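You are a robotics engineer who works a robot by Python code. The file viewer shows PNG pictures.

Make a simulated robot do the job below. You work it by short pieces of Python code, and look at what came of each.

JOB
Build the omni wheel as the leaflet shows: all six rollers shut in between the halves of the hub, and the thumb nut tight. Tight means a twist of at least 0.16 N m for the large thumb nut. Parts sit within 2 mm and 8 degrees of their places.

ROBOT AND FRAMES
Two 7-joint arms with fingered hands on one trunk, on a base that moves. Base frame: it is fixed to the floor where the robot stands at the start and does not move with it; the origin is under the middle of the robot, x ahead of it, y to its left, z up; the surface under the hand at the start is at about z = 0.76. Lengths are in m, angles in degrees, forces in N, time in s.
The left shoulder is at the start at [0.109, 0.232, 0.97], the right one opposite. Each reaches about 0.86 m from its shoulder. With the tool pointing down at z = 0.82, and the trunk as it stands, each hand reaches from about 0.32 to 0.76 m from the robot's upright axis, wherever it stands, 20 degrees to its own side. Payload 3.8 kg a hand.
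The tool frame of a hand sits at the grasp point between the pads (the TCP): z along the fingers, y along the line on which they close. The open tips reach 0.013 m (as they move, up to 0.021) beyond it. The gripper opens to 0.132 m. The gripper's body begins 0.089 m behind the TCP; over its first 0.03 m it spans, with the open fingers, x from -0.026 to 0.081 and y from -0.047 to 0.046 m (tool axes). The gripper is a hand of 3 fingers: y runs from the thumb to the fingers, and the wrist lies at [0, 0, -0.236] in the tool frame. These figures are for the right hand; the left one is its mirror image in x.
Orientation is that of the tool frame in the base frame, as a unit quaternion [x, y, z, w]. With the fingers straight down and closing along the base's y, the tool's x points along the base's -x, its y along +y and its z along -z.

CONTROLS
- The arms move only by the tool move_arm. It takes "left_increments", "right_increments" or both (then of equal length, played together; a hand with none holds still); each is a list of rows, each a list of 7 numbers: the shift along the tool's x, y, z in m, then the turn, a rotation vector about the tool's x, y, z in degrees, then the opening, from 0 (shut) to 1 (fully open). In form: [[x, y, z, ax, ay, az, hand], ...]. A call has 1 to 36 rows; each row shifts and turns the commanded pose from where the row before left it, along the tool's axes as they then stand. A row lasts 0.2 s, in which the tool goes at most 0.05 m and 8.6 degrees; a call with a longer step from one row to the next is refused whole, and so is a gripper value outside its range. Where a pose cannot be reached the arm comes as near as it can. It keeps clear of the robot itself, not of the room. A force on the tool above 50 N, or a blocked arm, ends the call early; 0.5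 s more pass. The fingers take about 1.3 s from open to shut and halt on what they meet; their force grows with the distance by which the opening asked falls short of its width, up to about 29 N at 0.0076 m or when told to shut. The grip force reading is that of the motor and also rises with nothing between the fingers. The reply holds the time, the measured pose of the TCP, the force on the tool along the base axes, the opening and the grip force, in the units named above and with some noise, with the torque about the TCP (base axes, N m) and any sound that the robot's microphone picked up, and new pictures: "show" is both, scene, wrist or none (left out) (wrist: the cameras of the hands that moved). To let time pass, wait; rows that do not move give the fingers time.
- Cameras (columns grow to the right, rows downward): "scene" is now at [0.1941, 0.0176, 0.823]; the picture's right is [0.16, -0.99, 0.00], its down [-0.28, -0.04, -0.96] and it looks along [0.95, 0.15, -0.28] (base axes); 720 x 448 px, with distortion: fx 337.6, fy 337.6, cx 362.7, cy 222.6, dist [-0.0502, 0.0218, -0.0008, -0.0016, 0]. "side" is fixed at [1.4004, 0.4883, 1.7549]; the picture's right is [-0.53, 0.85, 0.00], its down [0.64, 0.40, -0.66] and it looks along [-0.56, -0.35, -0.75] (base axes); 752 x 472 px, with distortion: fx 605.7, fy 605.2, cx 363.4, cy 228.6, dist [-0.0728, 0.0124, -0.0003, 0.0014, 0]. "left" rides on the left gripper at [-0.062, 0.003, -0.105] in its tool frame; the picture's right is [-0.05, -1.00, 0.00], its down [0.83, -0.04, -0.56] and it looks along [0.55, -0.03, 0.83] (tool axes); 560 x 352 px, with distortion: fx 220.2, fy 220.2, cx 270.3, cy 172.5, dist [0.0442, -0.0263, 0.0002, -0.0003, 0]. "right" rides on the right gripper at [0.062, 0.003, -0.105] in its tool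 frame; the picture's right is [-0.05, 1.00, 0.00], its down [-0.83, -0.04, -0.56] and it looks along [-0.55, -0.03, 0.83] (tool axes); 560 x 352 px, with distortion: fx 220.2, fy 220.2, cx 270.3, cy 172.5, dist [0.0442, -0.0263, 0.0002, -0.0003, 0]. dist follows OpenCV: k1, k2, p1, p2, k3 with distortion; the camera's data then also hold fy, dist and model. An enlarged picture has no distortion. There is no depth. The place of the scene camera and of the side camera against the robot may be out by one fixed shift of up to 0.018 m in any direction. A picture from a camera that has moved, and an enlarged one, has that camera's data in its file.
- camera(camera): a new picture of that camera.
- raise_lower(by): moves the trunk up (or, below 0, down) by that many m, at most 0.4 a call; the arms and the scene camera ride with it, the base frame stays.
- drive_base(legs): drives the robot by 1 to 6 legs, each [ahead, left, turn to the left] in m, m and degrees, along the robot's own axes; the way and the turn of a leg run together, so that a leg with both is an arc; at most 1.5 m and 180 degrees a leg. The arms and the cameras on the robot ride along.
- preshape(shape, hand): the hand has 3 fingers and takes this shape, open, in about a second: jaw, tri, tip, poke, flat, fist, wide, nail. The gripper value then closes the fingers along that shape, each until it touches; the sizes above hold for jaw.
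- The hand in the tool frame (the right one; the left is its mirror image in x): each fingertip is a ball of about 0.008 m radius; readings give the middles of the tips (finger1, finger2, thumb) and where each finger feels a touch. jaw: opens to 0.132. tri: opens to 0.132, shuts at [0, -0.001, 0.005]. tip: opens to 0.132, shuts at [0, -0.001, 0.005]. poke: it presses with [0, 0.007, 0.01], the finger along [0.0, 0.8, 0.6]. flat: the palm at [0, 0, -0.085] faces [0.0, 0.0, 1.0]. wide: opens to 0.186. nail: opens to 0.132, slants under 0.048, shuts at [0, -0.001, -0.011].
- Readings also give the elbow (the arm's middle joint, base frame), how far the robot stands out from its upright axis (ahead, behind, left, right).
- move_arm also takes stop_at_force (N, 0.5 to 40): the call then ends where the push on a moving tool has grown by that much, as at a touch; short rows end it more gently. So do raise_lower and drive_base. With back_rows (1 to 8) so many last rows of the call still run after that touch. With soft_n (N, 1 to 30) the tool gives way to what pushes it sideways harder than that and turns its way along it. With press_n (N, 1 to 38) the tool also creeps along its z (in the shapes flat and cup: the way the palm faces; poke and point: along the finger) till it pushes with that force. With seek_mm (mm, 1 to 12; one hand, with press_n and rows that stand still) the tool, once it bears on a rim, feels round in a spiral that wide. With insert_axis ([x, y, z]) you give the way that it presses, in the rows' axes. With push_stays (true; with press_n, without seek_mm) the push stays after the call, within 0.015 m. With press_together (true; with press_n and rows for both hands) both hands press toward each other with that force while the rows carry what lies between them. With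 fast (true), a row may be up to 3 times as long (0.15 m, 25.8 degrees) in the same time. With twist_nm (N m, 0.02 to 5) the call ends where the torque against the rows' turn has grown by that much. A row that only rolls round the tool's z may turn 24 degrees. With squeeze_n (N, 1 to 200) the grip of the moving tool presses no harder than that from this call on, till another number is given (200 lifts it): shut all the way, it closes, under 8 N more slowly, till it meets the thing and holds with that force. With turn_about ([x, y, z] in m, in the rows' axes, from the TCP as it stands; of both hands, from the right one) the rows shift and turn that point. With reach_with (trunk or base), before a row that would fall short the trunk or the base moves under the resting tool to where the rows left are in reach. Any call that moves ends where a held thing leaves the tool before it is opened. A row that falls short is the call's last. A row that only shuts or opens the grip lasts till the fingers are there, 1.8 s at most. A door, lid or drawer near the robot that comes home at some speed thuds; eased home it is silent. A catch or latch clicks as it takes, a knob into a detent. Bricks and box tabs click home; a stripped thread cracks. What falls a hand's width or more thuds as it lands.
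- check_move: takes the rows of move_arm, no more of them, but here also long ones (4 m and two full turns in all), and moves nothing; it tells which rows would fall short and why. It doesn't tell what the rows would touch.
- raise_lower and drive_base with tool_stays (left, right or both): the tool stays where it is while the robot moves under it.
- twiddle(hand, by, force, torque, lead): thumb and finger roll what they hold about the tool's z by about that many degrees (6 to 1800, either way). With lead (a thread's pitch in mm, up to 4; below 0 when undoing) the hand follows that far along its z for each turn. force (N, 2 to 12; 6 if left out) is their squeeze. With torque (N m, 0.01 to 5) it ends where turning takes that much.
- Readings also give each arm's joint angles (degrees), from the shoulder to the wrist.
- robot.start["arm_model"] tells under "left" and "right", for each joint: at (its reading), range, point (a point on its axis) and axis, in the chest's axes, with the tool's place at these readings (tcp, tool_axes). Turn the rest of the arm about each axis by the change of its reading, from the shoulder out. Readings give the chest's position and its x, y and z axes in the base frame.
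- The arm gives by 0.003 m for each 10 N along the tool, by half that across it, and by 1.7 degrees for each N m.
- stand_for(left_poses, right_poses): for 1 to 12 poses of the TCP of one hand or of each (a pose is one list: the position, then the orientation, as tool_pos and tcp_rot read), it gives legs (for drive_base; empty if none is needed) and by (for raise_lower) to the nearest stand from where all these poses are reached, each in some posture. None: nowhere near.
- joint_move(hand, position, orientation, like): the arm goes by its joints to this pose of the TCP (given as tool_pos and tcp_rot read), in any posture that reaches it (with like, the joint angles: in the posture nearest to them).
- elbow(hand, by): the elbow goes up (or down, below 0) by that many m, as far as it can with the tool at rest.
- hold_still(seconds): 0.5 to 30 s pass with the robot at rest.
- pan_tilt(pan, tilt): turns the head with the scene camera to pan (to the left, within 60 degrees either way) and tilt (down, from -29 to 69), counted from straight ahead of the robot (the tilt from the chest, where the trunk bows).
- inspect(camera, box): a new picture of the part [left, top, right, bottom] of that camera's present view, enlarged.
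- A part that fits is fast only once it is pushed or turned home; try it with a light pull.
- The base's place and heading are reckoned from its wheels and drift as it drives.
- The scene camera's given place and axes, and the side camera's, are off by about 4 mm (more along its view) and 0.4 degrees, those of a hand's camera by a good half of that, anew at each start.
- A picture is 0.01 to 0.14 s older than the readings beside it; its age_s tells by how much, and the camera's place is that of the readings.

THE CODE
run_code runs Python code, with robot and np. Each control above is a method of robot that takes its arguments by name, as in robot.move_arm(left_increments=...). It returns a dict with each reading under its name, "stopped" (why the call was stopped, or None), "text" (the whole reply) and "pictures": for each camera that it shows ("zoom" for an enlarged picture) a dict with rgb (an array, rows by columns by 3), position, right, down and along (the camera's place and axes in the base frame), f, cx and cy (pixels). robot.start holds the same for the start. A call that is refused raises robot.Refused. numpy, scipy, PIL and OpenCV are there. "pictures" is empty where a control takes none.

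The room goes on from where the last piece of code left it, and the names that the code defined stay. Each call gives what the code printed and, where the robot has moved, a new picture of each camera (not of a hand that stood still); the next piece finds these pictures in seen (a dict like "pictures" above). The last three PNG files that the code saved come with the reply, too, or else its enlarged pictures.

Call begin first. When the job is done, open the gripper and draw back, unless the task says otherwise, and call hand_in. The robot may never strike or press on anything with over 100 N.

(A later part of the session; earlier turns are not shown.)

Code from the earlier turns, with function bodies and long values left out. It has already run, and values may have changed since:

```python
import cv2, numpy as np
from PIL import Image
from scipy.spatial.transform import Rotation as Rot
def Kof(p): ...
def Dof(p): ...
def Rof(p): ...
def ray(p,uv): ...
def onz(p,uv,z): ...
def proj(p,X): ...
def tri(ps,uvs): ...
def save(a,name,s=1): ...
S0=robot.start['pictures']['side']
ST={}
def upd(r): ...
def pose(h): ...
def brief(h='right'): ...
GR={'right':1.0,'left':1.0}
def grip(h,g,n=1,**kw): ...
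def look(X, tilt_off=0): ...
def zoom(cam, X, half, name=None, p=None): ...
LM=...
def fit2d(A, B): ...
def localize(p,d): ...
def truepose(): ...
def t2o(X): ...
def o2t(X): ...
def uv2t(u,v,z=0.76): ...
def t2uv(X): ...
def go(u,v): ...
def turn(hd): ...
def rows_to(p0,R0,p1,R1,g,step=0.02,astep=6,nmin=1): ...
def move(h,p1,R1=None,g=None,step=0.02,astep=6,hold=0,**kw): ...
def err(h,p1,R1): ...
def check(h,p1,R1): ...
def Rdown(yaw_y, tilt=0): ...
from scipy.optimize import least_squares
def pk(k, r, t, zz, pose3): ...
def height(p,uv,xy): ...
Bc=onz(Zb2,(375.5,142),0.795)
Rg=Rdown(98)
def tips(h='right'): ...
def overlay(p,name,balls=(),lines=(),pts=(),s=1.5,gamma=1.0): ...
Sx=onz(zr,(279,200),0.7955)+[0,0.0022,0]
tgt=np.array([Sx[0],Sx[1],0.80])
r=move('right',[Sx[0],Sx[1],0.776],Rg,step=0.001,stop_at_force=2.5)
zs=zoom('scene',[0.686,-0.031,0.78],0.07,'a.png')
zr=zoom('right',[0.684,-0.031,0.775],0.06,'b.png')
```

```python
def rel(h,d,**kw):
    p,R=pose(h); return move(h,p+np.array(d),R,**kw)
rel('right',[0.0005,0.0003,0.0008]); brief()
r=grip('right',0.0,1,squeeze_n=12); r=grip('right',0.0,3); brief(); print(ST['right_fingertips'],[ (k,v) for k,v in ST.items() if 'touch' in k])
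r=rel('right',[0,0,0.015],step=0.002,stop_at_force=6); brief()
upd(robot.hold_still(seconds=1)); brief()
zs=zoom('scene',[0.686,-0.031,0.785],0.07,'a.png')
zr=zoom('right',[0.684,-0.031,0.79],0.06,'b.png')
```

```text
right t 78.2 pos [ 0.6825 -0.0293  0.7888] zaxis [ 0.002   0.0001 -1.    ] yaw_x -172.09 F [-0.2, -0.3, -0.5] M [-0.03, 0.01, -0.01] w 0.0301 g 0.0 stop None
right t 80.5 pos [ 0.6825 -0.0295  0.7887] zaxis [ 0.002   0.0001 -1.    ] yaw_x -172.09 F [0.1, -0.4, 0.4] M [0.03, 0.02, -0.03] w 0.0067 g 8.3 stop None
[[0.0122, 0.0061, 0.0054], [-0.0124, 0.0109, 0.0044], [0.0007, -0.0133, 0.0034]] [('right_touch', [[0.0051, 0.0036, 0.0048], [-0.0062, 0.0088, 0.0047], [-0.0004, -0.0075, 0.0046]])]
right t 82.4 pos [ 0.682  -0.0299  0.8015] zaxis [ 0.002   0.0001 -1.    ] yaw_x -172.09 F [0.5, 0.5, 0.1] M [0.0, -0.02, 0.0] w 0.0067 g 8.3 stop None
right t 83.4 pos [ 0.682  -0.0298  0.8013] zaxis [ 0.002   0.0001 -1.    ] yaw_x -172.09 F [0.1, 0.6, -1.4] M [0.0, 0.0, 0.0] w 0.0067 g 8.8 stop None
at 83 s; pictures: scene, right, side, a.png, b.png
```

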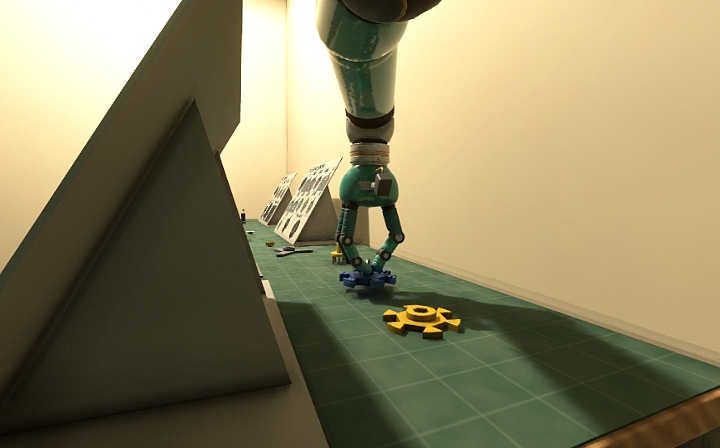

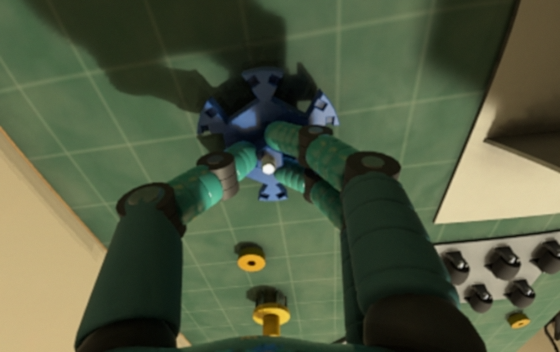

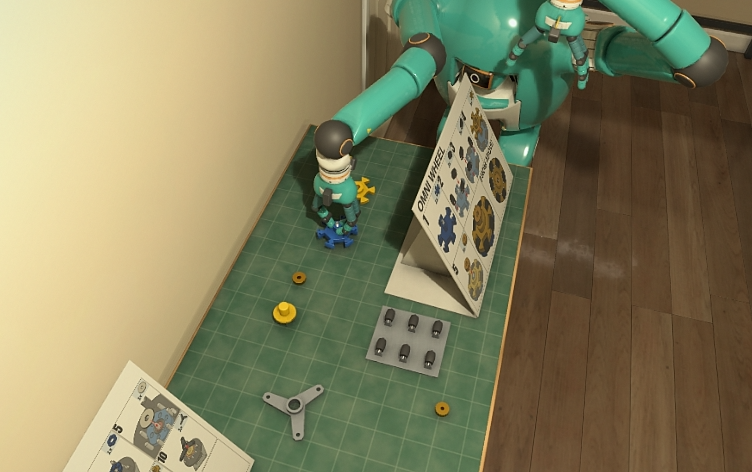

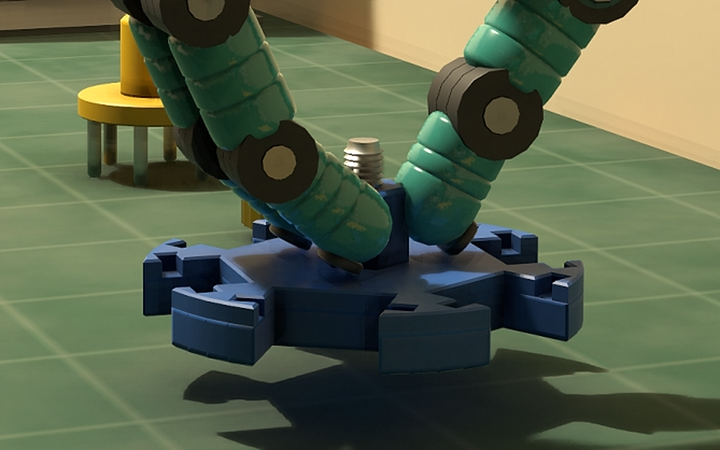

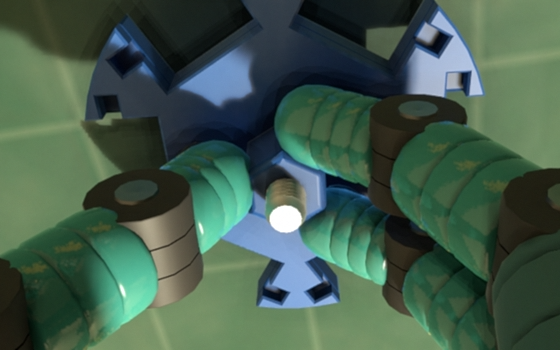

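```python
rel('right',[-0.03,-0.008,0.10],step=0.01); brief(); print(t2uv(o2t(ST['right_elbow'])))
r=upd(robot.raise_lower(by=0.14)); brief(); print(t2uv(o2t(ST['right_elbow'])))
rel('right',[-0.10,-0.025,0.04],step=0.01); brief(); print(t2uv(o2t(ST['right_elbow'])))
go(-0.70,-0.08); brief()
r=upd(robot.pan_tilt(pan=0,tilt=20))
```

```text
STOPPED stopped in row 11 (right hand): the held thing left the tool; the commanded pose is now the measured one
right t 86.1 pos [ 0.6543 -0.0374  0.8929] zaxis [ 0.002   0.0001 -1.    ] yaw_x -172.09 F [0.8, 0.2, -0.4] M [0.0, 0.01, -0.03] w 0.0 g 6.9 stop stopped in row 11 (right hand): the held thing left the tool; the commanded pose is now the measured one
[ 0.0578 -0.2533  1.113 ]
right t 88.4 pos [ 0.6562 -0.0366  1.0306] zaxis [ 0.004   0.0003 -1.    ] yaw_x -172.09 F [-0.5, 0.1, 0.8] M [0.03, 0.0, 0.01] w 0.0 g 12.1 stop None
[ 0.0381 -0.306   1.2176]
right t 91.4 pos [ 0.555  -0.0617  1.0732] zaxis [ 0.0039  0.0023 -1.    ] yaw_x -172.09 F [0.0, -0.6, -0.3] M [0.03, -0.01, 0.0] w 0.0 g 11.9 stop None
[-0.0108 -0.2003  1.2561]
go None [-0.6963 -0.0833  0.    ] 5.489719163401268
right t 94.3 pos [ 0.1482 -0.1207  1.0738] zaxis [ 0.0059  0.0024 -1.    ] yaw_x -172.66 F [-0.8, 0.8, 0.4] M [0.02, -0.02, 0.01] w 0.0 g 11.9 stop None
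at 96 s; pictures: scene, right, left, side
```

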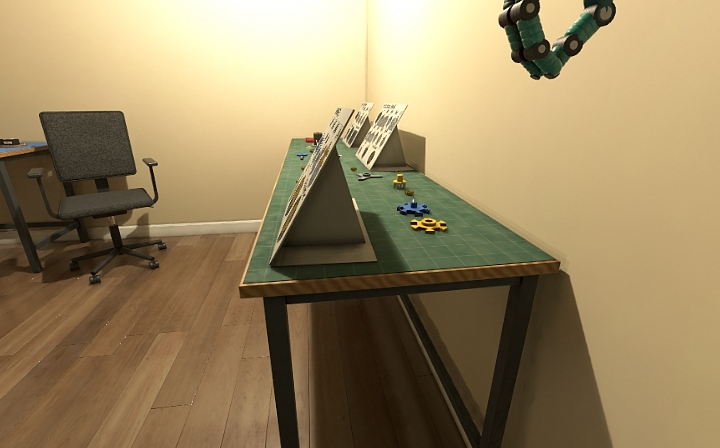

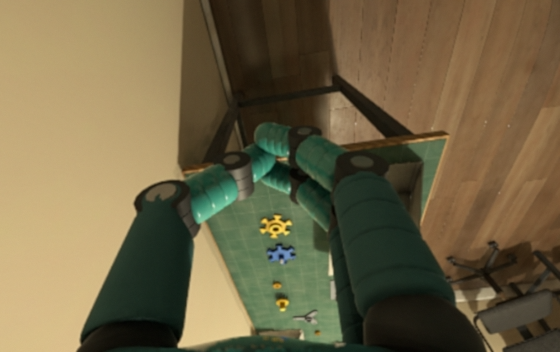

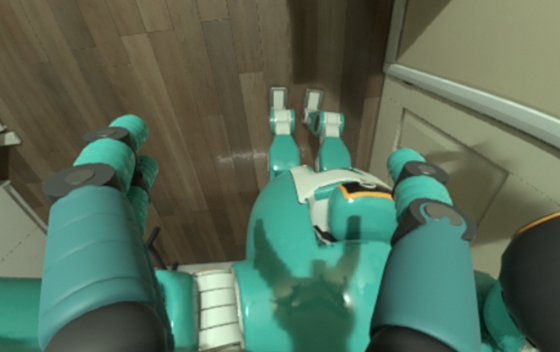

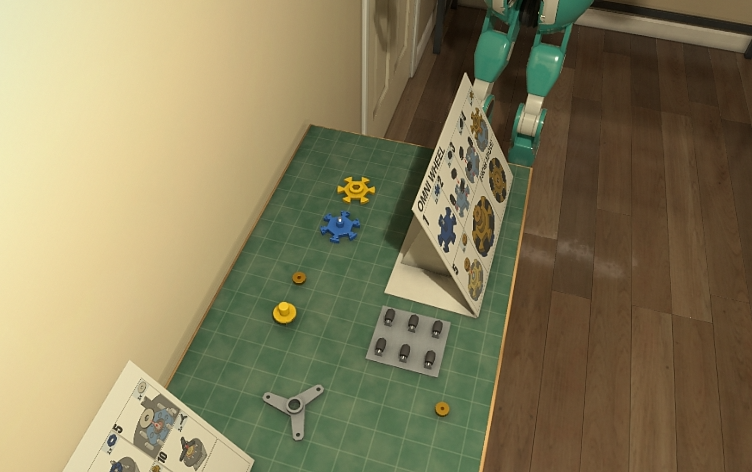

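```python
class Halt(Exception): pass
def move(h,p1,R1=None,g=None,step=0.02,astep=6,hold=0,ok=False,**kw):
    p0,R0=pose(h)
    if R1 is None: R1=R0
    if g is not None: GR[h]=g
    rows=rows_to(p0,R0,p1,R1,GR[h],step,astep)+[[0,0,0,0,0,0,GR[h]]]*hold
    for i in range(0,len(rows),36):
        r=upd(robot.move_arm(**{h+'_increments':rows[i:i+36]},**kw))
        if r['stopped']:
            print('STOPPED',r['stopped'])
            if not ok: brief(h); raise Halt(r['stopped'])
            break
    return r
def go(u,v):
    p,hd=truepose(); d=uv2t(u,v)[:2]-p; c,s=np.cos(np.radians(hd)),np.sin(np.radians(hd))
    r=upd(robot.drive_base(legs=[[float(c*d[0]+s*d[1]),float(-s*d[0]+c*d[1]),0]])); print('go',r['stopped'],t2uv(truepose()[0]),truepose()[1])
    if r['stopped']: raise Halt(r['stopped'])
    return r
def turn(hd):
    r=upd(robot.drive_base(legs=[[0,0,float(hd-truepose()[1])]])); print('turn',r['stopped'],t2uv(truepose()[0]),truepose()[1])
    if r['stopped']: raise Halt(r['stopped'])
    return r
def trunk(by,**kw):
    r=upd(robot.raise_lower(by=by,**kw))
    if r['stopped']: raise Halt(r['stopped'])
    return r
grip('right',0.8)
Zf2=zoom('side',onz(S0,(340,226),0.77),0.07,'a.png')
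go(-0.29,-0.15); print(t2uv(o2t(ST['right_elbow'])),t2uv(o2t(ST['right_tool_pos'])))
p=look(t2o([0.69,-0.01,0.77]))
zs=zoom('scene',t2o([0.64,-0.02,0.77]),0.12,'b.png',p)
```

```text
go None [-0.2936 -0.1485  0.    ] 5.489719163401268
[-0.016 -0.226  1.256] [ 0.2142 -0.4129  1.0733]
at 101 s; pictures: scene, right, left, side, a.png, b.png
```

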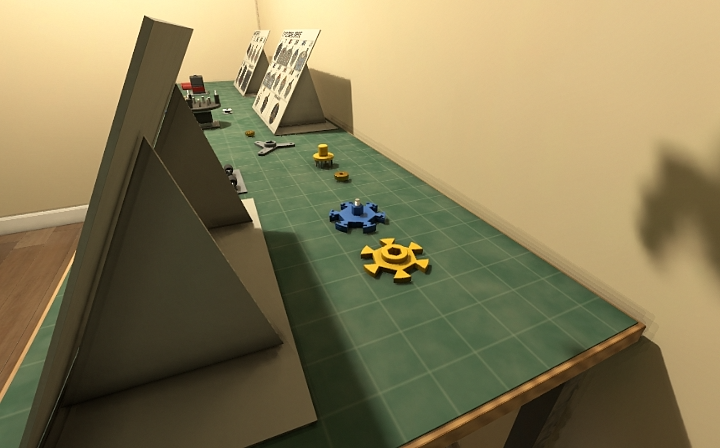

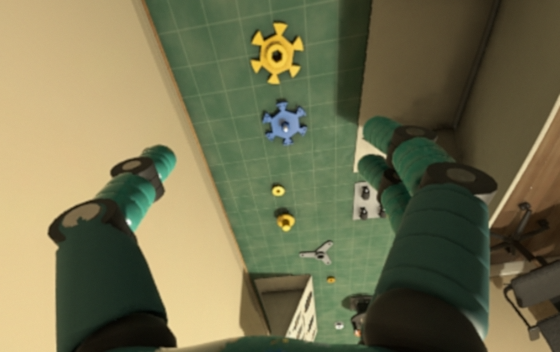

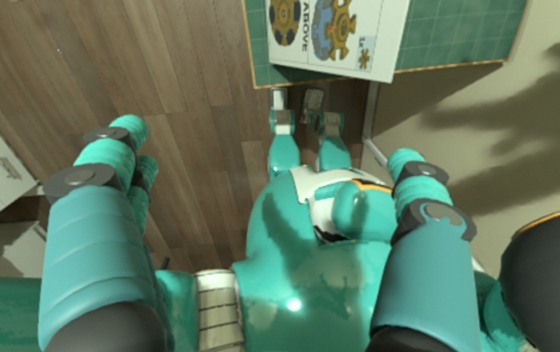

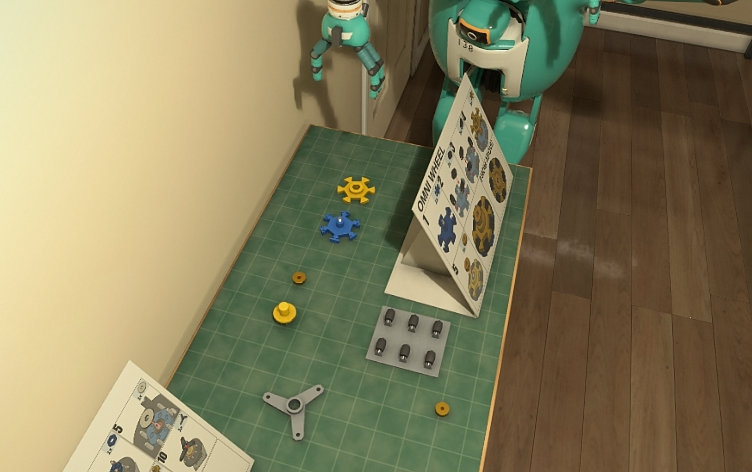

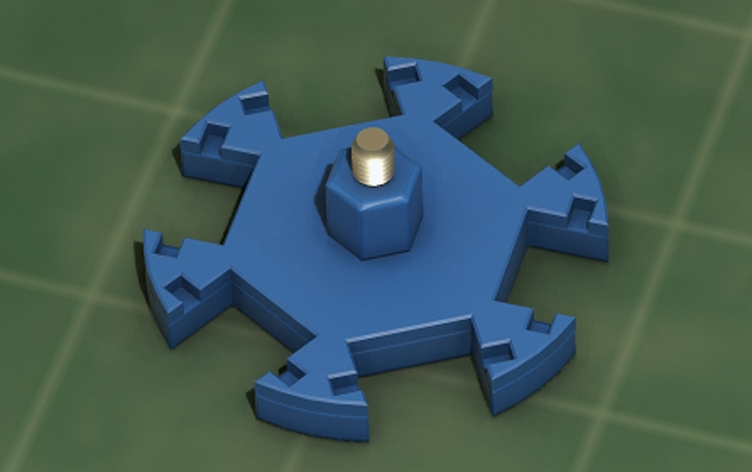

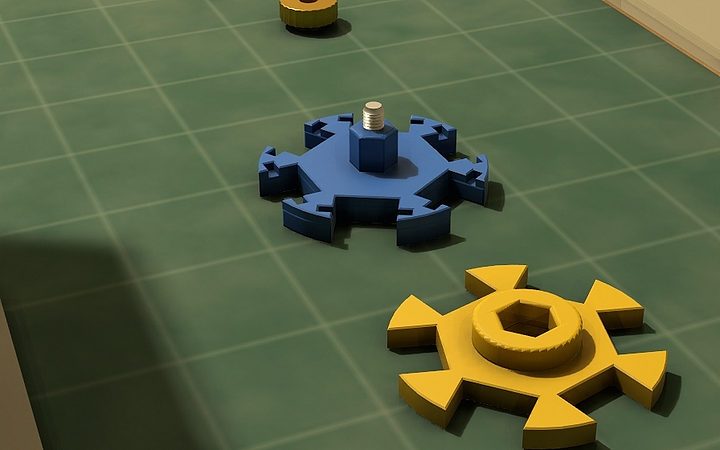

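```python
from scipy.ndimage import map_coordinates, gaussian_filter
from scipy.optimize import minimize
ZT=0.7605
HB=dict(R=0.0428,w=0.0115,a=0.0259,rs=0.035,sw=0.0022,sl=0.0168,h=0.0105,post=0.0145,stud=0.0245)
def blue_lines(q,D=None,slots=True):
    D=D or HB; L=[]; R,w,a,rs,sw,sl,h=[D[k] for k in('R','w','a','rs','sw','sl','h')]
    ro=np.sqrt(R*R-w*w); P=(q[0],q[1],q[2],q[3])
    for k in range(6):
        f=lambda r,t:pk(k,r,t,h,P)
        for s in(1,-1):
            if slots:
                L.append([f(a,s*w),f(rs-sw,s*w),f(rs-sw,s*sl),f(rs+sw,s*sl),f(rs+sw,s*w),f(ro,s*w)])
            else: L.append([f(a,s*w),f(ro,s*w)])
        L.append([f(a,w),f(a,-w)])
        a0=np.arcsin(w/R); L.append([f(R*np.cos(t),R*np.sin(t)) for t in np.linspace(a0,np.pi/3-a0,5)])
    return [np.array(l) for l in L]
def samples(L,ref=None,ds=0.001):
    X=[];T=[]
    for l,lr in zip(L,ref or L):
        for a,b,ar,br in zip(l[:-1],l[1:],lr[:-1],lr[1:]):
            n=max(1,int(np.linalg.norm(br-ar)/ds)); t=(np.arange(n)+.5)/n
            X.append(a+np.outer(t,b-a)); T.append(np.tile((b-a)/np.linalg.norm(b-a),(n,1)))
    return np.vstack(X),np.vstack(T)
def grads(p,sig):
    im=np.sqrt(np.asarray(p['rgb'],float)/255)
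    return np.stack([gaussian_filter(im[...,c],sig,order=o) for o in((0,1),(1,0)) for c in range(3)])*sig
def pj(p,X):
    if p.get('dist') is not None: return proj(p,X)
    Xc=(X-p['position'])@Rof(p); return Xc[:,:2]/Xc[:,2:]*p['f']+[p['cx'],p['cy']]
def escore(p,G,X,T):
    u=pj(p,X);t=pj(p,X+T*1e-4)-u;t/=np.linalg.norm(t,axis=1,keepdims=True)+1e-12
    g=np.array([map_coordinates(g,[u[:,1],u[:,0]],order=1,cval=0) for g in G])
    gn=np.linalg.norm(-g[:3]*t[:,1]+g[3:]*t[:,0],axis=0); gt=np.linalg.norm(g[:3]*t[:,0]+g[3:]*t[:,1],axis=0)
    return np.mean(np.tanh(np.maximum(gn-gt,0)/0.06))
def fitmodel(ps,fn,q0,free,scales,sigs_mm=(1.0,0.5,0.25),grid=None):
    q=np.array(q0,float); ref=fn(q); free=list(free); scales=np.array(scales,float)
    for j,sm in enumerate(sigs_mm):
        Gs=[]
        for p in ps:
            dep=(ref[0][0]-p['position'])@p['along']; Gs.append(grads(p,max(0.9,sm*1e-3*p['f']/dep)))
        def cost(d):
            qq=q.copy();qq[free]+=d*scales;X,T=samples(fn(qq),ref)
            return -np.mean([escore(p,G,X,T) for p,G in zip(ps,Gs)])
        d0=np.zeros(len(free))
        if j==0 and grid is not None:
            import itertools
            c=[np.array(d,float) for d in itertools.product(*grid)]; d0=c[int(np.argmin([cost(d) for d in c]))]
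        o=minimize(cost,d0,method='Nelder-Mead',options=dict(initial_simplex=np.vstack([d0,d0+np.eye(len(free))*sm]),xatol=0.02,fatol=1e-5,maxfev=600))
        q[free]+=o.x*scales
    return q,-o.fun
trunk(-0.14)
Bc=onz(zs,(373.5,104),0.7868); print(Bc)
upd(robot.elbow(hand='right',by=0.04))
Rg=Rdown(118)
move('right',[Bc[0]-0.01,Bc[1],0.86],Rg,hold=2); brief(); print(t2uv(o2t(ST['right_elbow'])),ST['right_joint angles'])
zr=zoom('right',[Bc[0],Bc[1],0.775],0.085)
q,s=fitmodel([zr],blue_lines,[Bc[0],Bc[1],ZT,np.radians(27)],[0,1,3],[1e-3,1e-3,np.radians(1.5)],grid=[range(-8,9,2),range(-8,9,2),range(-4,5,2)])
print(q,np.degrees(q[3]),s); overlay(zr,'a.png',lines=blue_lines(q),s=2)
```

```text
Traceback (most recent call last):
  File "code22", line 52, in <module>
    trunk(-0.14)
    ~~~~~^^^^^^^
  File "code21", line 26, in trunk
    if r['stopped']: raise Halt(r['stopped'])
                     ^^^^^^^^^^^^^^^^^^^^^^^^
Halt: the arm was blocked (right forearm on something outside, ahead, 1.02 m up); the commanded pose is now the measured one
at 104 s; hardest press of base, trunk or arm so far: 44 N; pictures: scene, right, left, side
```

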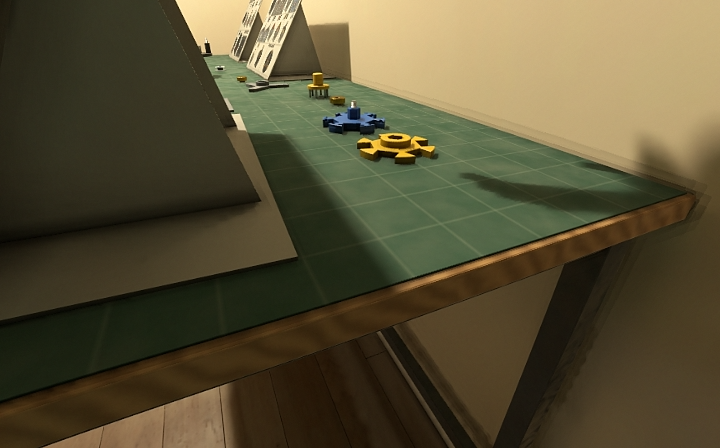

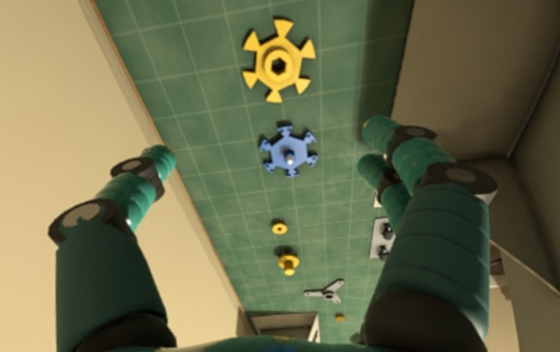

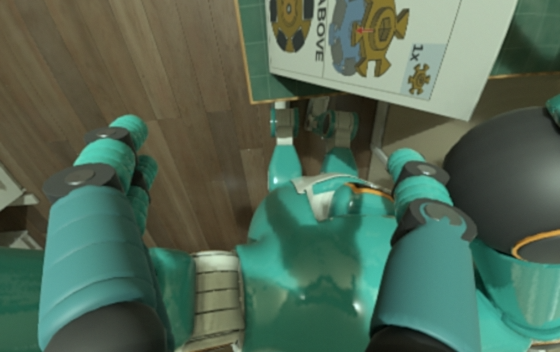

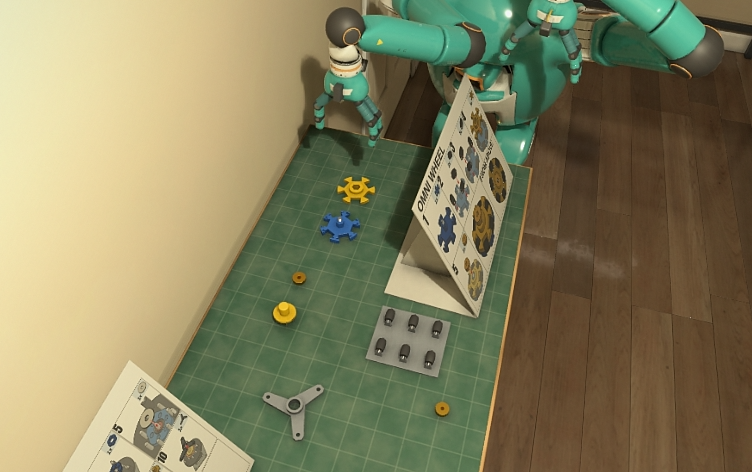

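```python
upd(robot.hold_still(seconds=0.5)); brief(); print(t2uv(o2t(ST['right_elbow'])),ST['right_joint angles'],t2uv(o2t(ST['right_tool_pos'])),ST['chest position'],ST['trunk travel left (down, up)'])
s1=robot.camera(camera='side')['pictures']['side']
a=np.array(S0['rgb'][60:330,370:540]);b=np.array(s1['rgb'][60:330,370:540])
save(np.hstack([a,b,np.clip(np.abs(a.astype(int)-b)*3,0,255)]),'a.png',2)
```

```text
right t 104.3 pos [ 0.5582 -0.086   0.9541] zaxis [ 0.0157  0.005  -0.9999] yaw_x -172.78 F [-0.1, -0.1, 0.2] M [0.01, -0.04, -0.03] w 0.1053 g 0.1 stop None
[ 0.0264 -0.2105  1.0727] [139.5, -20.6, 89.7, 90.7, 86.0, 112.0, 44.7] [ 0.2179 -0.4095  0.9541] [0.0491, 0.0424, 1.0256] [-0.325, 0.156]
at 104 s; hardest press of base, trunk or arm so far: 44 N; pictures: scene, side, a.png
```

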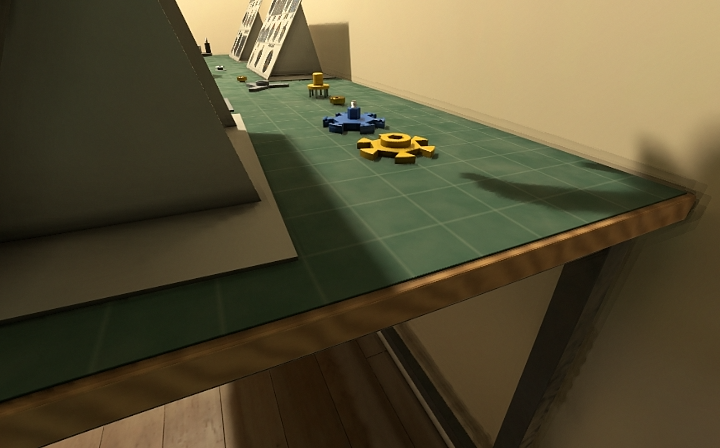

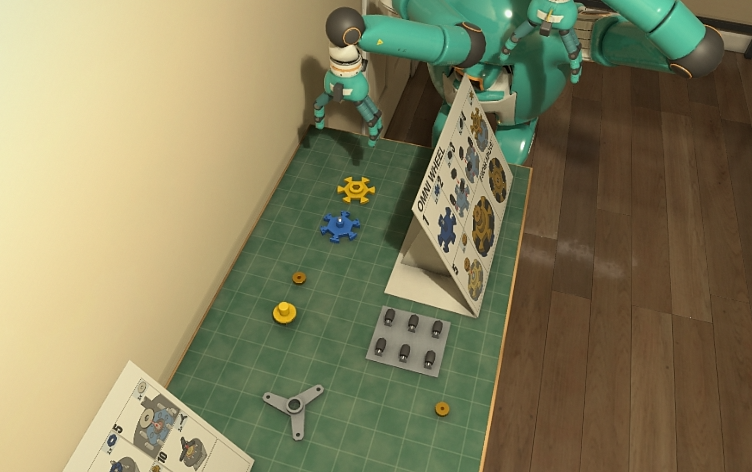

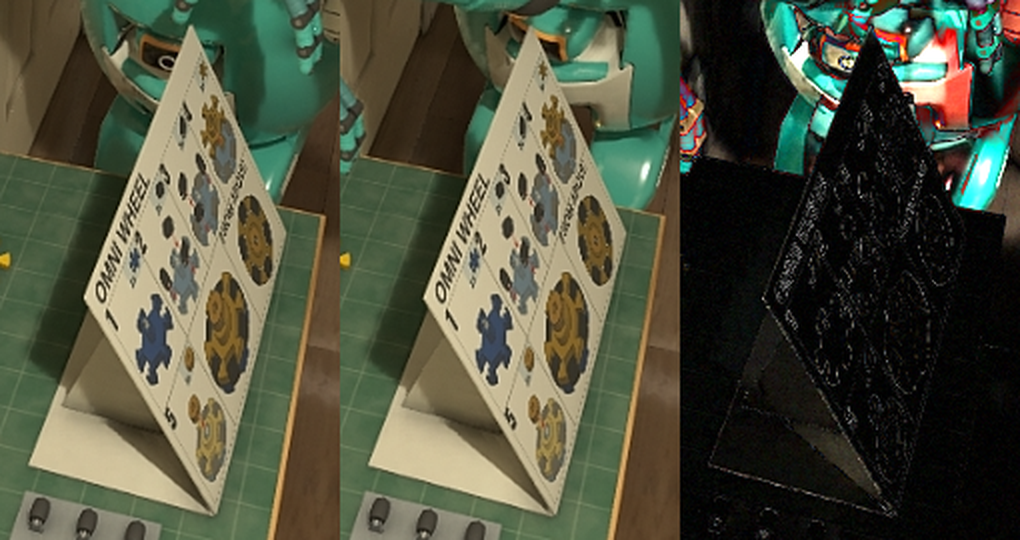

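```python
trunk(0.10)
AM=robot.start['arm_model']
def fk(h,qd,st=None):
    st=st or ST; m=AM[h]; R=np.eye(3);t=np.zeros(3);P=[]
    for a,p,ax,q in zip(m['at'],m['point'],m['axis'],qd):
        p=np.array(p);ax=np.array(ax)/np.linalg.norm(ax);P.append(R@p+t)
        Rj=Rot.from_rotvec(ax*np.radians(q-a)).as_matrix(); t=R@(p-Rj@p)+t; R=R@Rj
    C=np.array(st['chest axes']).T;c=np.array(st['chest position'])
    P=np.array(P+[R@np.array(m['tcp'])+t])@C.T+c
    return P,C@R@np.array(m['tool_axes']).T
P,Rm=fk('right',ST['right_joint angles']);print(P,Rm,ST['right_tool_pos'],ST['right_elbow'])
def leafpts():
    u=np.linspace(0.035,0.462,44);s=np.linspace(0,1,30)
    U,S_=np.meshgrid(u,s);return np.c_[U.ravel(),(-0.045-0.15*S_).ravel(),(0.765+0.255*S_).ravel()]
LP=leafpts()
def segd(Pts,a,b):
    t=np.clip((Pts-a)@(b-a)/((b-a)@(b-a)),0,1);return np.linalg.norm(Pts-a-np.outer(t,b-a),axis=1).min()
def clear(h,qd=None,st=None):
    P,R=fk(h,qd if qd is not None else ST[h+'_joint angles'],st); Q=np.array([t2uv(o2t(x)) for x in P])
    palm=t2uv(o2t(P[7]-R[:,2]*0.1))
    d=min(segd(LP,Q[1],Q[3])-0.058,segd(LP,Q[3],Q[3]*.7+Q[5]*.3)-0.058,segd(LP,Q[3],Q[5])-0.045,segd(LP,Q[5],palm)-0.04)
    return d,min(Q[3,1],Q[5,1])+0.585-0.058
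def ik(h,pos,R,q0,st=None,elb=None):
    m=AM[h];lo,hi=np.array(m['range']).T;q0=np.clip(np.array(q0,float),lo+.01,hi-.01)
    def f(q):
        P,Rm=fk(h,q,st);e=[(P[7]-pos)*1000,np.degrees((Rot.from_matrix(Rm)*R.inv()).as_rotvec())*3,(q-q0)*0.01]
        if elb is not None:e.append((P[3]-elb)*20)
        return np.concatenate(e)
    o=least_squares(f,q0,bounds=(lo,hi));return o.x,np.linalg.norm(o.fun[:6])
print(clear('right'),clear('left'))
for k in('lt_far','lt_near','lb_far','lb_near'):print(k,t2uv(LM[k]))
Bc=onz(zs,(373.5,104),0.7868); print(Bc,t2uv(o2t(Bc)))
```

```text
[[ 0.0532 -0.1331  1.1192]
 [ 0.0839 -0.1905  1.1419]
 [ 0.1474 -0.1176  1.1431]
 [ 0.3157  0.0349  1.1587]
 [ 0.4036  0.011   1.1989]
 [ 0.5545 -0.0915  1.2867]
 [ 0.5554 -0.0909  1.2317]
 [ 0.5586 -0.0892  1.0505]] [[-0.9919 -0.1257  0.0177]
 [-0.1255  0.992   0.0093]
 [-0.0186  0.007  -0.9998]] [0.5596, -0.0881, 1.0505] [0.3172, 0.0357, 1.1584]
(np.float64(0.0872975480225967), np.float64(0.1131221302698805)) (np.float64(0.25785792091711834), np.float64(0.47274887821278005))
lt_far [ 0.4554 -0.2018  1.0113]
lt_near [ 0.035  -0.1871  1.0132]
lb_far [ 0.4612 -0.057   0.76  ]
lb_near [ 0.0524 -0.0417  0.76  ]
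[ 0.6577 -0.0539  0.7868] [ 0.3223 -0.4031  0.7868]
at 106 s; hardest press of base, trunk or arm so far: 44 N; pictures: scene, right, left, side
```

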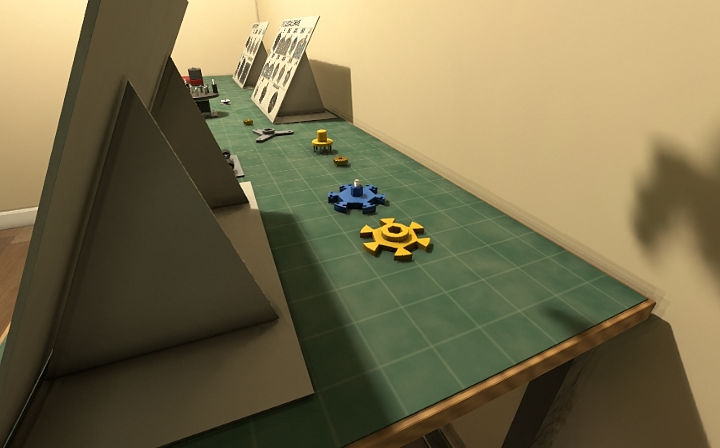

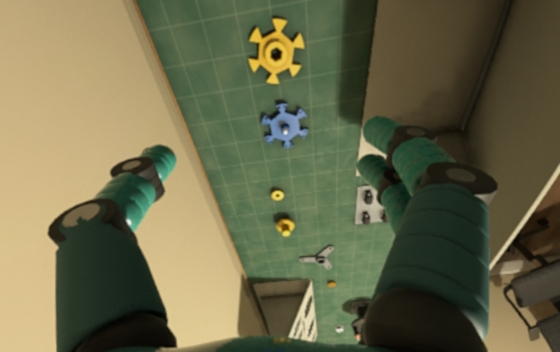

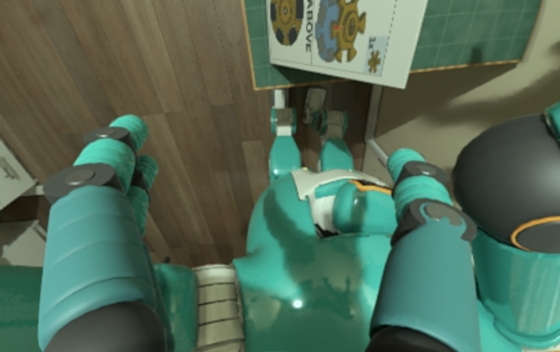

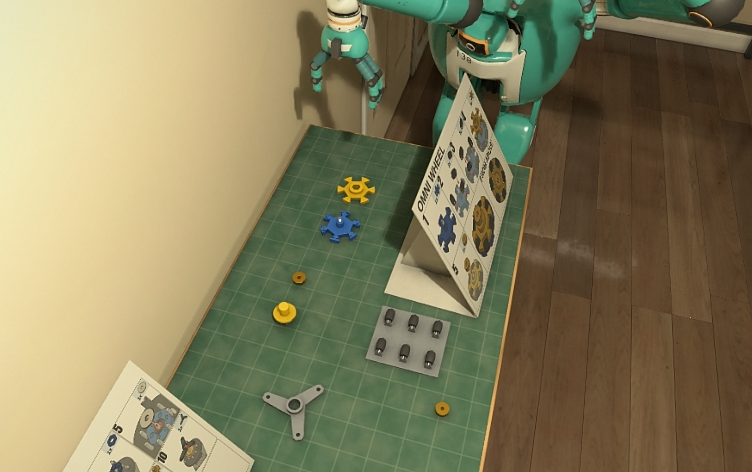

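```python
def gmove(h,p1,R1=None,seg=0.03,aseg=20,lim=0.03,step=0.015,verbose=False,**kw):
    p0,R0=pose(h); p1=np.array(p1,float)
    if R1 is None:R1=R0
    rv=(R0.inv()*R1).as_rotvec(); n=int(max(1,np.ceil(np.linalg.norm(p1-p0)/seg),np.ceil(np.degrees(np.linalg.norm(rv))/aseg)))
    cmin=9
    for i in range(1,n+1):
        pi=p0+(p1-p0)*i/n;Ri=R0*Rot.from_rotvec(rv*i/n)
        c0=min(clear(h)); qn,e=ik(h,pi,Ri,ST[h+'_joint angles']); cp=min(clear(h,qn))
        if (cp<lim and cp<c0) or e>3: raise Halt(f'predicted clearance {cp:.3f} ik err {e:.1f} at step {i}/{n}')
        move(h,pi,Ri,step=step,**kw); c=min(clear(h)); cmin=min(cmin,c)
        if verbose: print(i,pose(h)[0],'clear %.3f pred %.3f'%(c,cp),ST[h+'_joint angles'])
        if c<lim and c<c0: raise Halt(f'clearance {c:.3f}')
    print('min clearance %.3f'%cmin)
Rg=Rdown(118)
gmove('right',[Bc[0]-0.01,Bc[1],0.97],Rg,verbose=True)
upd(robot.elbow(hand='right',by=0.05)); print(clear('right'),ST['right_joint angles'])
gmove('right',[Bc[0]-0.01,Bc[1],0.86],Rg,verbose=True)
upd(robot.hold_still(seconds=0.5))
zr=zoom('right',[Bc[0],Bc[1],0.775],0.085)
q,s=fitmodel([zr],blue_lines,[Bc[0],Bc[1],ZT,np.radians(27)],[0,1,3],[1e-3,1e-3,np.radians(1.5)],grid=[range(-8,9,2),range(-8,9,2),range(-4,5,2)])
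print(q,np.degrees(q[3]),s); overlay(zr,'a.png',lines=blue_lines(q),s=2)
```

```text
1 [ 0.5761 -0.0813  1.0346] clear 0.094 pred 0.085 [125.1, -18.2, 89.7, 78.7, 93.5, 111.1, 48.6]
2 [ 0.595  -0.0743  1.0185] clear 0.109 pred 0.091 [128.1, -16.3, 98.7, 73.0, 89.9, 104.4, 48.1]
3 [ 0.6116 -0.0686  1.0032] clear 0.116 pred 0.107 [128.8, -13.9, 103.8, 67.1, 88.0, 100.6, 47.5]
4 [ 0.6314 -0.0593  0.9878] clear 0.117 pred 0.115 [126.5, -11.1, 104.3, 59.8, 89.5, 98.8, 48.1]
5 [ 0.647  -0.0525  0.9697] clear 0.117 pred 0.118 [124.0, -8.7, 104.5, 52.5, 90.1, 97.0, 47.8]
min clearance 0.094
(np.float64(0.15806294135421642), np.float64(0.12624943963847451)) [132.0, -4.4, 128.3, 51.9, 70.6, 86.5, 49.7]
1 [ 0.6476 -0.0547  0.9418] clear 0.126 pred 0.127 [130.4, -5.9, 126.5, 53.5, 73.3, 85.2, 48.6]
2 [ 0.6474 -0.0539  0.9159] clear 0.127 pred 0.127 [128.2, -6.8, 126.8, 53.7, 74.3, 82.8, 48.5]
3 [ 0.6474 -0.054   0.8873] clear 0.115 pred 0.116 [125.7, -7.5, 127.1, 53.6, 75.4, 80.4, 48.9]
4 [ 0.6471 -0.0533  0.8577] clear 0.102 pred 0.105 [123.1, -8.2, 127.3, 53.5, 76.4, 77.9, 48.2]
min clearance 0.102
[ 0.6584 -0.0528  0.7605  0.7815] 44.77555221987645 0.7182993733570033
at 115 s; hardest press of base, trunk or arm so far: 44 N; pictures: scene, right, side, a.png
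```

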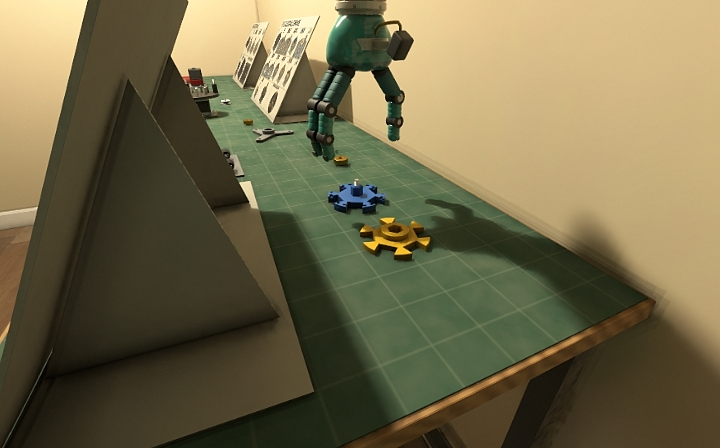

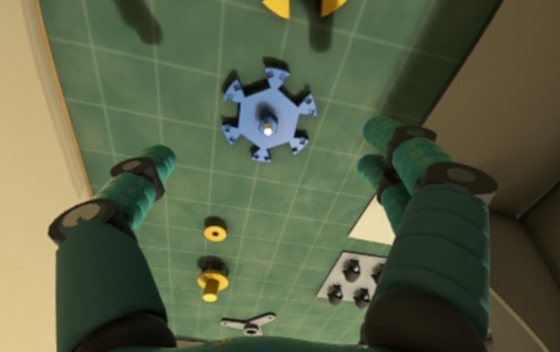

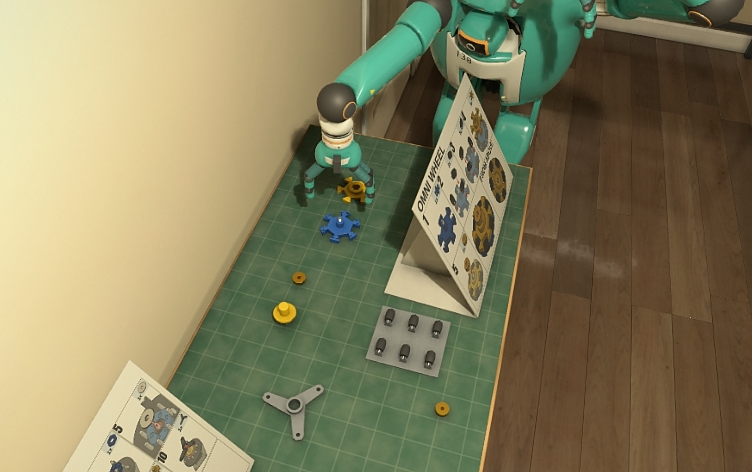

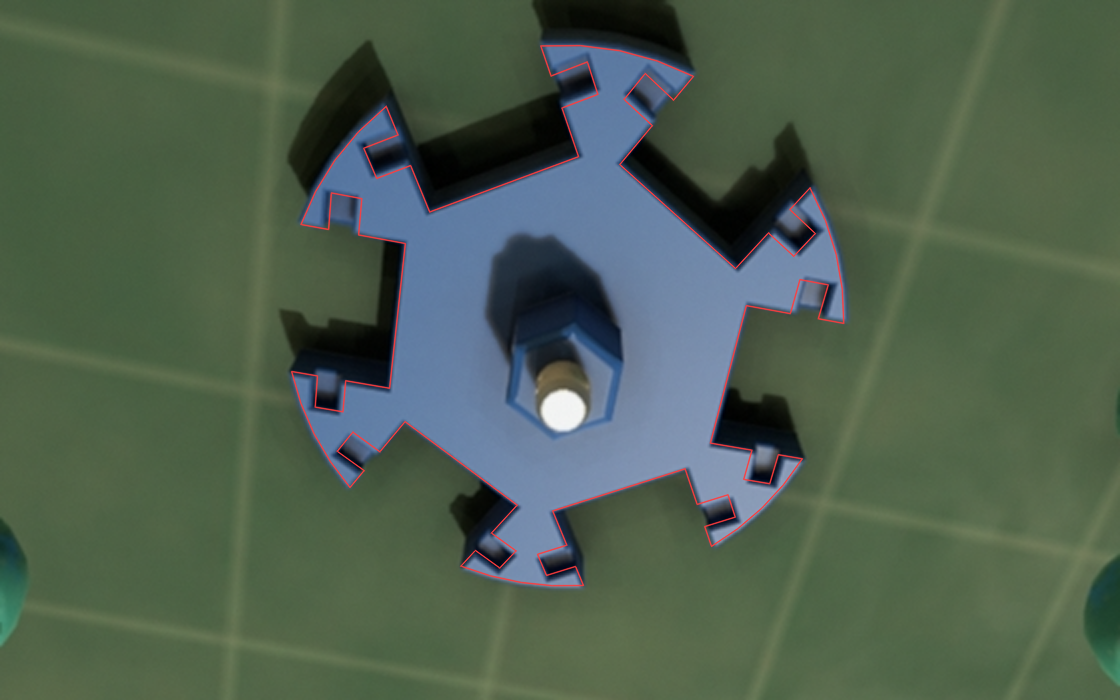

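```python
CAL=[]
def rec(cam,z,h='right'):
    z=dict(z); z['tool']=pose(h); z['cam']=cam; z['st']=dict(ST); return z
qB=q.copy()
for yaw,zz in [(135,0.85),(195,0.85),(135,0.82),(75,0.82),(15,0.85),(-45,0.85),(75,0.86)]:
    p0,R0=pose('right')
    gmove('right',[qB[0],qB[1],zz],Rdown(yaw),aseg=30); upd(robot.hold_still(seconds=0.5))
    z=rec('right',zoom('right',[qB[0],qB[1],0.775],0.08))
    q,s=fitmodel([z],blue_lines,qB,[0,1,3],[1e-3,1e-3,np.radians(1.5)],grid=[range(-6,7,2),range(-6,7,2),[0]])
    q4,s4=fitmodel([z],blue_lines,q,[0,1,2,3],[1e-3,1e-3,1e-3,np.radians(1.5)],sigs_mm=(0.5,0.25))
    z['q']=q;CAL.append(z); print(yaw,zz,q[:2]*1e3,np.degrees(q[3]),s,'|',q4[:3]*1e3,s4)
```

```text
min clearance 0.104
135 0.85 [657.1266 -52.2397] 45.09283510502839 0.7770224360042608 | [656.7583 -52.5887 762.2142] 0.8210975161682692
min clearance 0.104
195 0.85 [658.3459 -50.4365] 45.127790638170595 0.6642753529396268 | [658.5297 -51.3791 763.1703] 0.8003018877700655
min clearance 0.095
135 0.82 [658.0289 -51.9029] 44.93921121418216 0.5989549993088832 | [657.4033 -52.7147 763.6357] 0.833694952170254
min clearance 0.088
75 0.82 [654.663  -51.3541] 45.12599265041946 0.6650736526553866 | [653.9887 -51.0515 762.3404] 0.7569956512839837
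min clearance 0.090
15 0.85 [655.5895 -49.5713] 45.07565267720058 0.5512279076116736 | [655.427  -48.6115 763.7878] 0.7932324026674035
Traceback (most recent call last):
  File "code26", line 8, in <module>
    gmove('right',[qB[0],qB[1],zz],Rdown(yaw),aseg=30); upd(robot.hold_still(seconds=0.5))
    ~~~~~^^^^^^^^^^^^^^^^^^^^^^^^^^^^^^^^^^^^^^^^^^^^^
  File "code25", line 10, in gmove
    if (cp<lim and cp<c0) or e>3: raise Halt(f'predicted clearance {cp:.3f} ik err {e:.1f} at step {i}/{n}')
                                  ^^^^^^^^^^^^^^^^^^^^^^^^^^^^^^^^^^^^^^^^^^^^^^^^^^^^^^^^^^^^^^^^^^^^^^^^^^
Halt: predicted clearance 0.087 ik err 35.8 at step 2/3
at 131 s; hardest press of base, trunk or arm so far: 44 N; pictures: scene, right, side, 143_zoom.png, 148_zoom.png, 153_zoom.png
```

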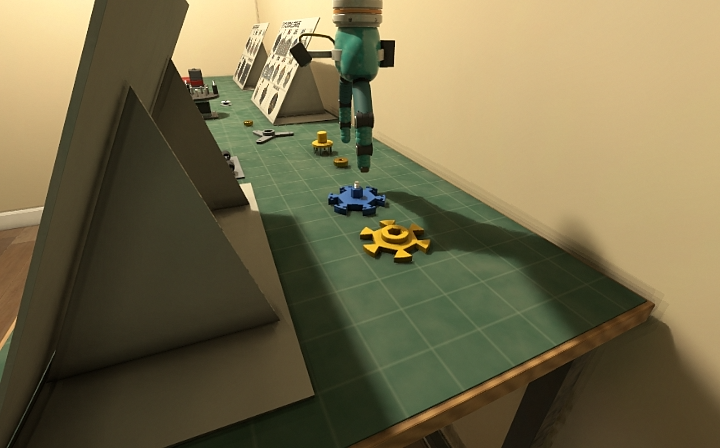

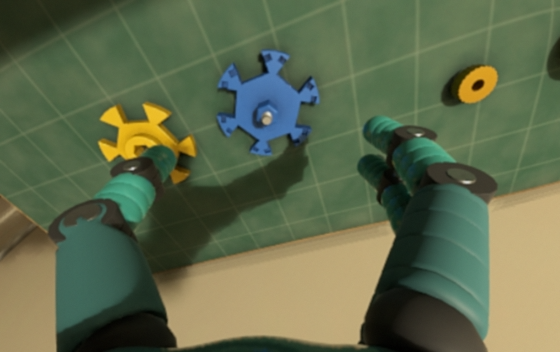

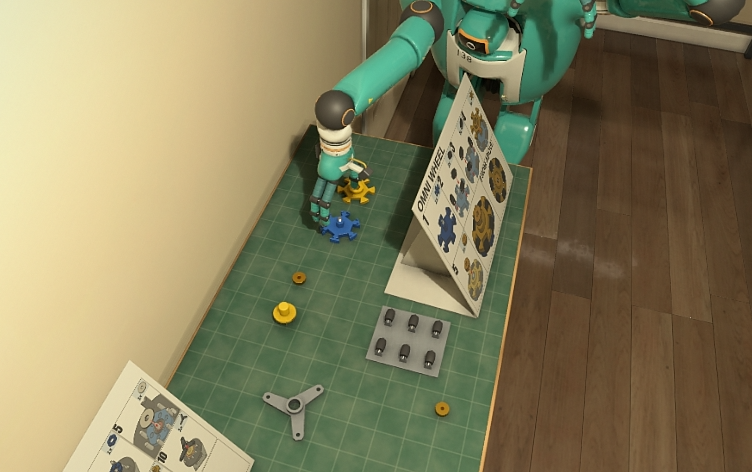

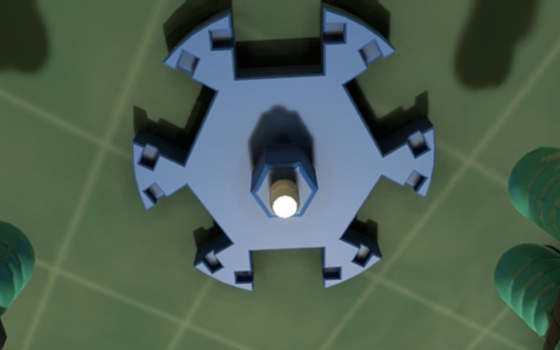

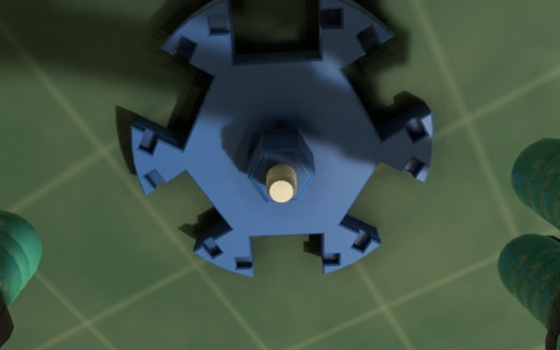

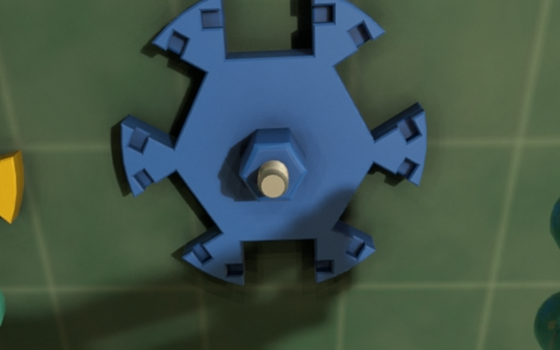

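```python
A=[];b=[]
for z in CAL:
    q4,s4=fitmodel([z],blue_lines,z['q'],[0,1,2,3],[1e-3,1e-3,1e-3,np.radians(1.5)],sigs_mm=(0.5,0.25)); z['q4']=q4
    R=z['tool'][1].as_matrix();A.append(np.c_[np.eye(2),R[:2,:2]]);b.append(q4[:2])
    print(z['tool'][1].inv().apply(z['position']-z['tool'][0])*1e3, z['position'],z['tool'][0])
A=np.vstack(A);b=np.concatenate(b);x=np.linalg.lstsq(A,b,rcond=None)[0];print(x*1e3,(A@x-b)*1e3)
for i in range(5):
    r=robot.hold_still(seconds=0.5);c=robot.camera(camera='right');print(r['right_tool_pos'],r['right_tcp_rot'],c['pictures']['right']['position'],c['pictures']['right']['along'],r['chest position'],r['right_joint angles'])
print(c.keys())
```

```text
[  60.7498    2.7026 -104.1174] [ 0.6128 -0.0945  0.9544] [ 0.6577 -0.0537  0.8502]
[  62.045     3.2638 -104.5572] [ 0.6698 -0.1133  0.9537] [ 0.6573 -0.052   0.8494]
[  63.652     2.7141 -104.9638] [ 0.6141 -0.0962  0.9261] [ 0.6612 -0.0529  0.8213]
[  62.6892    1.9696 -103.7397] [ 0.5977 -0.0327  0.9248] [ 0.6574 -0.0516  0.821 ]
[  63.2529    4.9389 -104.6158] [0.6445 0.0077 0.9554] [ 0.6568 -0.0544  0.8507]
[656.9816 -50.0812   1.9224  -1.5528] [-0.0304  0.0493  0.4418 -0.1675 -0.6864  0.1765  0.7311 -0.0251 -0.4561 -0.0331]
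[0.658, -0.0534, 0.849] [0.727, 0.687, 0.0, 0.0] [0.6638 0.0104 0.9541] [-0.0577 -0.5516 -0.8321] [0.0214, 0.0405, 1.1274] [114.6, -8.5, 111.2, 46.8, 89.3, 83.8, 172.2]
[0.6581, -0.0535, 0.849] [0.727, 0.687, 0.0, 0.0] [0.6639 0.0103 0.9542] [-0.0576 -0.5516 -0.8321] [0.0214, 0.0405, 1.1274] [114.6, -8.5, 111.2, 46.8, 89.2, 83.8, 172.1]
[0.6581, -0.0535, 0.8491] [0.727, 0.687, 0.0, 0.0] [0.6639 0.0103 0.9542] [-0.0576 -0.5516 -0.8321] [0.0214, 0.0405, 1.1274] [114.6, -8.5, 111.2, 46.8, 89.2, 83.8, 172.1]
[0.6581, -0.0535, 0.849] [0.727, 0.687, 0.0, 0.0] [0.6639 0.0103 0.9542] [-0.0576 -0.5516 -0.8321] [0.0214, 0.0405, 1.1274] [114.6, -8.5, 111.2, 46.8, 89.2, 83.8, 172.1]
[0.6581, -0.0535, 0.849] [0.727, 0.687, 0.0, 0.0] [0.6639 0.0103 0.9541] [-0.0576 -0.5516 -0.8321] [0.0214, 0.0405, 1.1274] [114.6, -8.5, 111.2, 46.8, 89.2, 83.8, 172.1]
dict_keys(['stopped', 'text', 'taken', 'pictures'])
at 134 s; hardest press of base, trunk or arm so far: 44 N; pictures: scene, side
```

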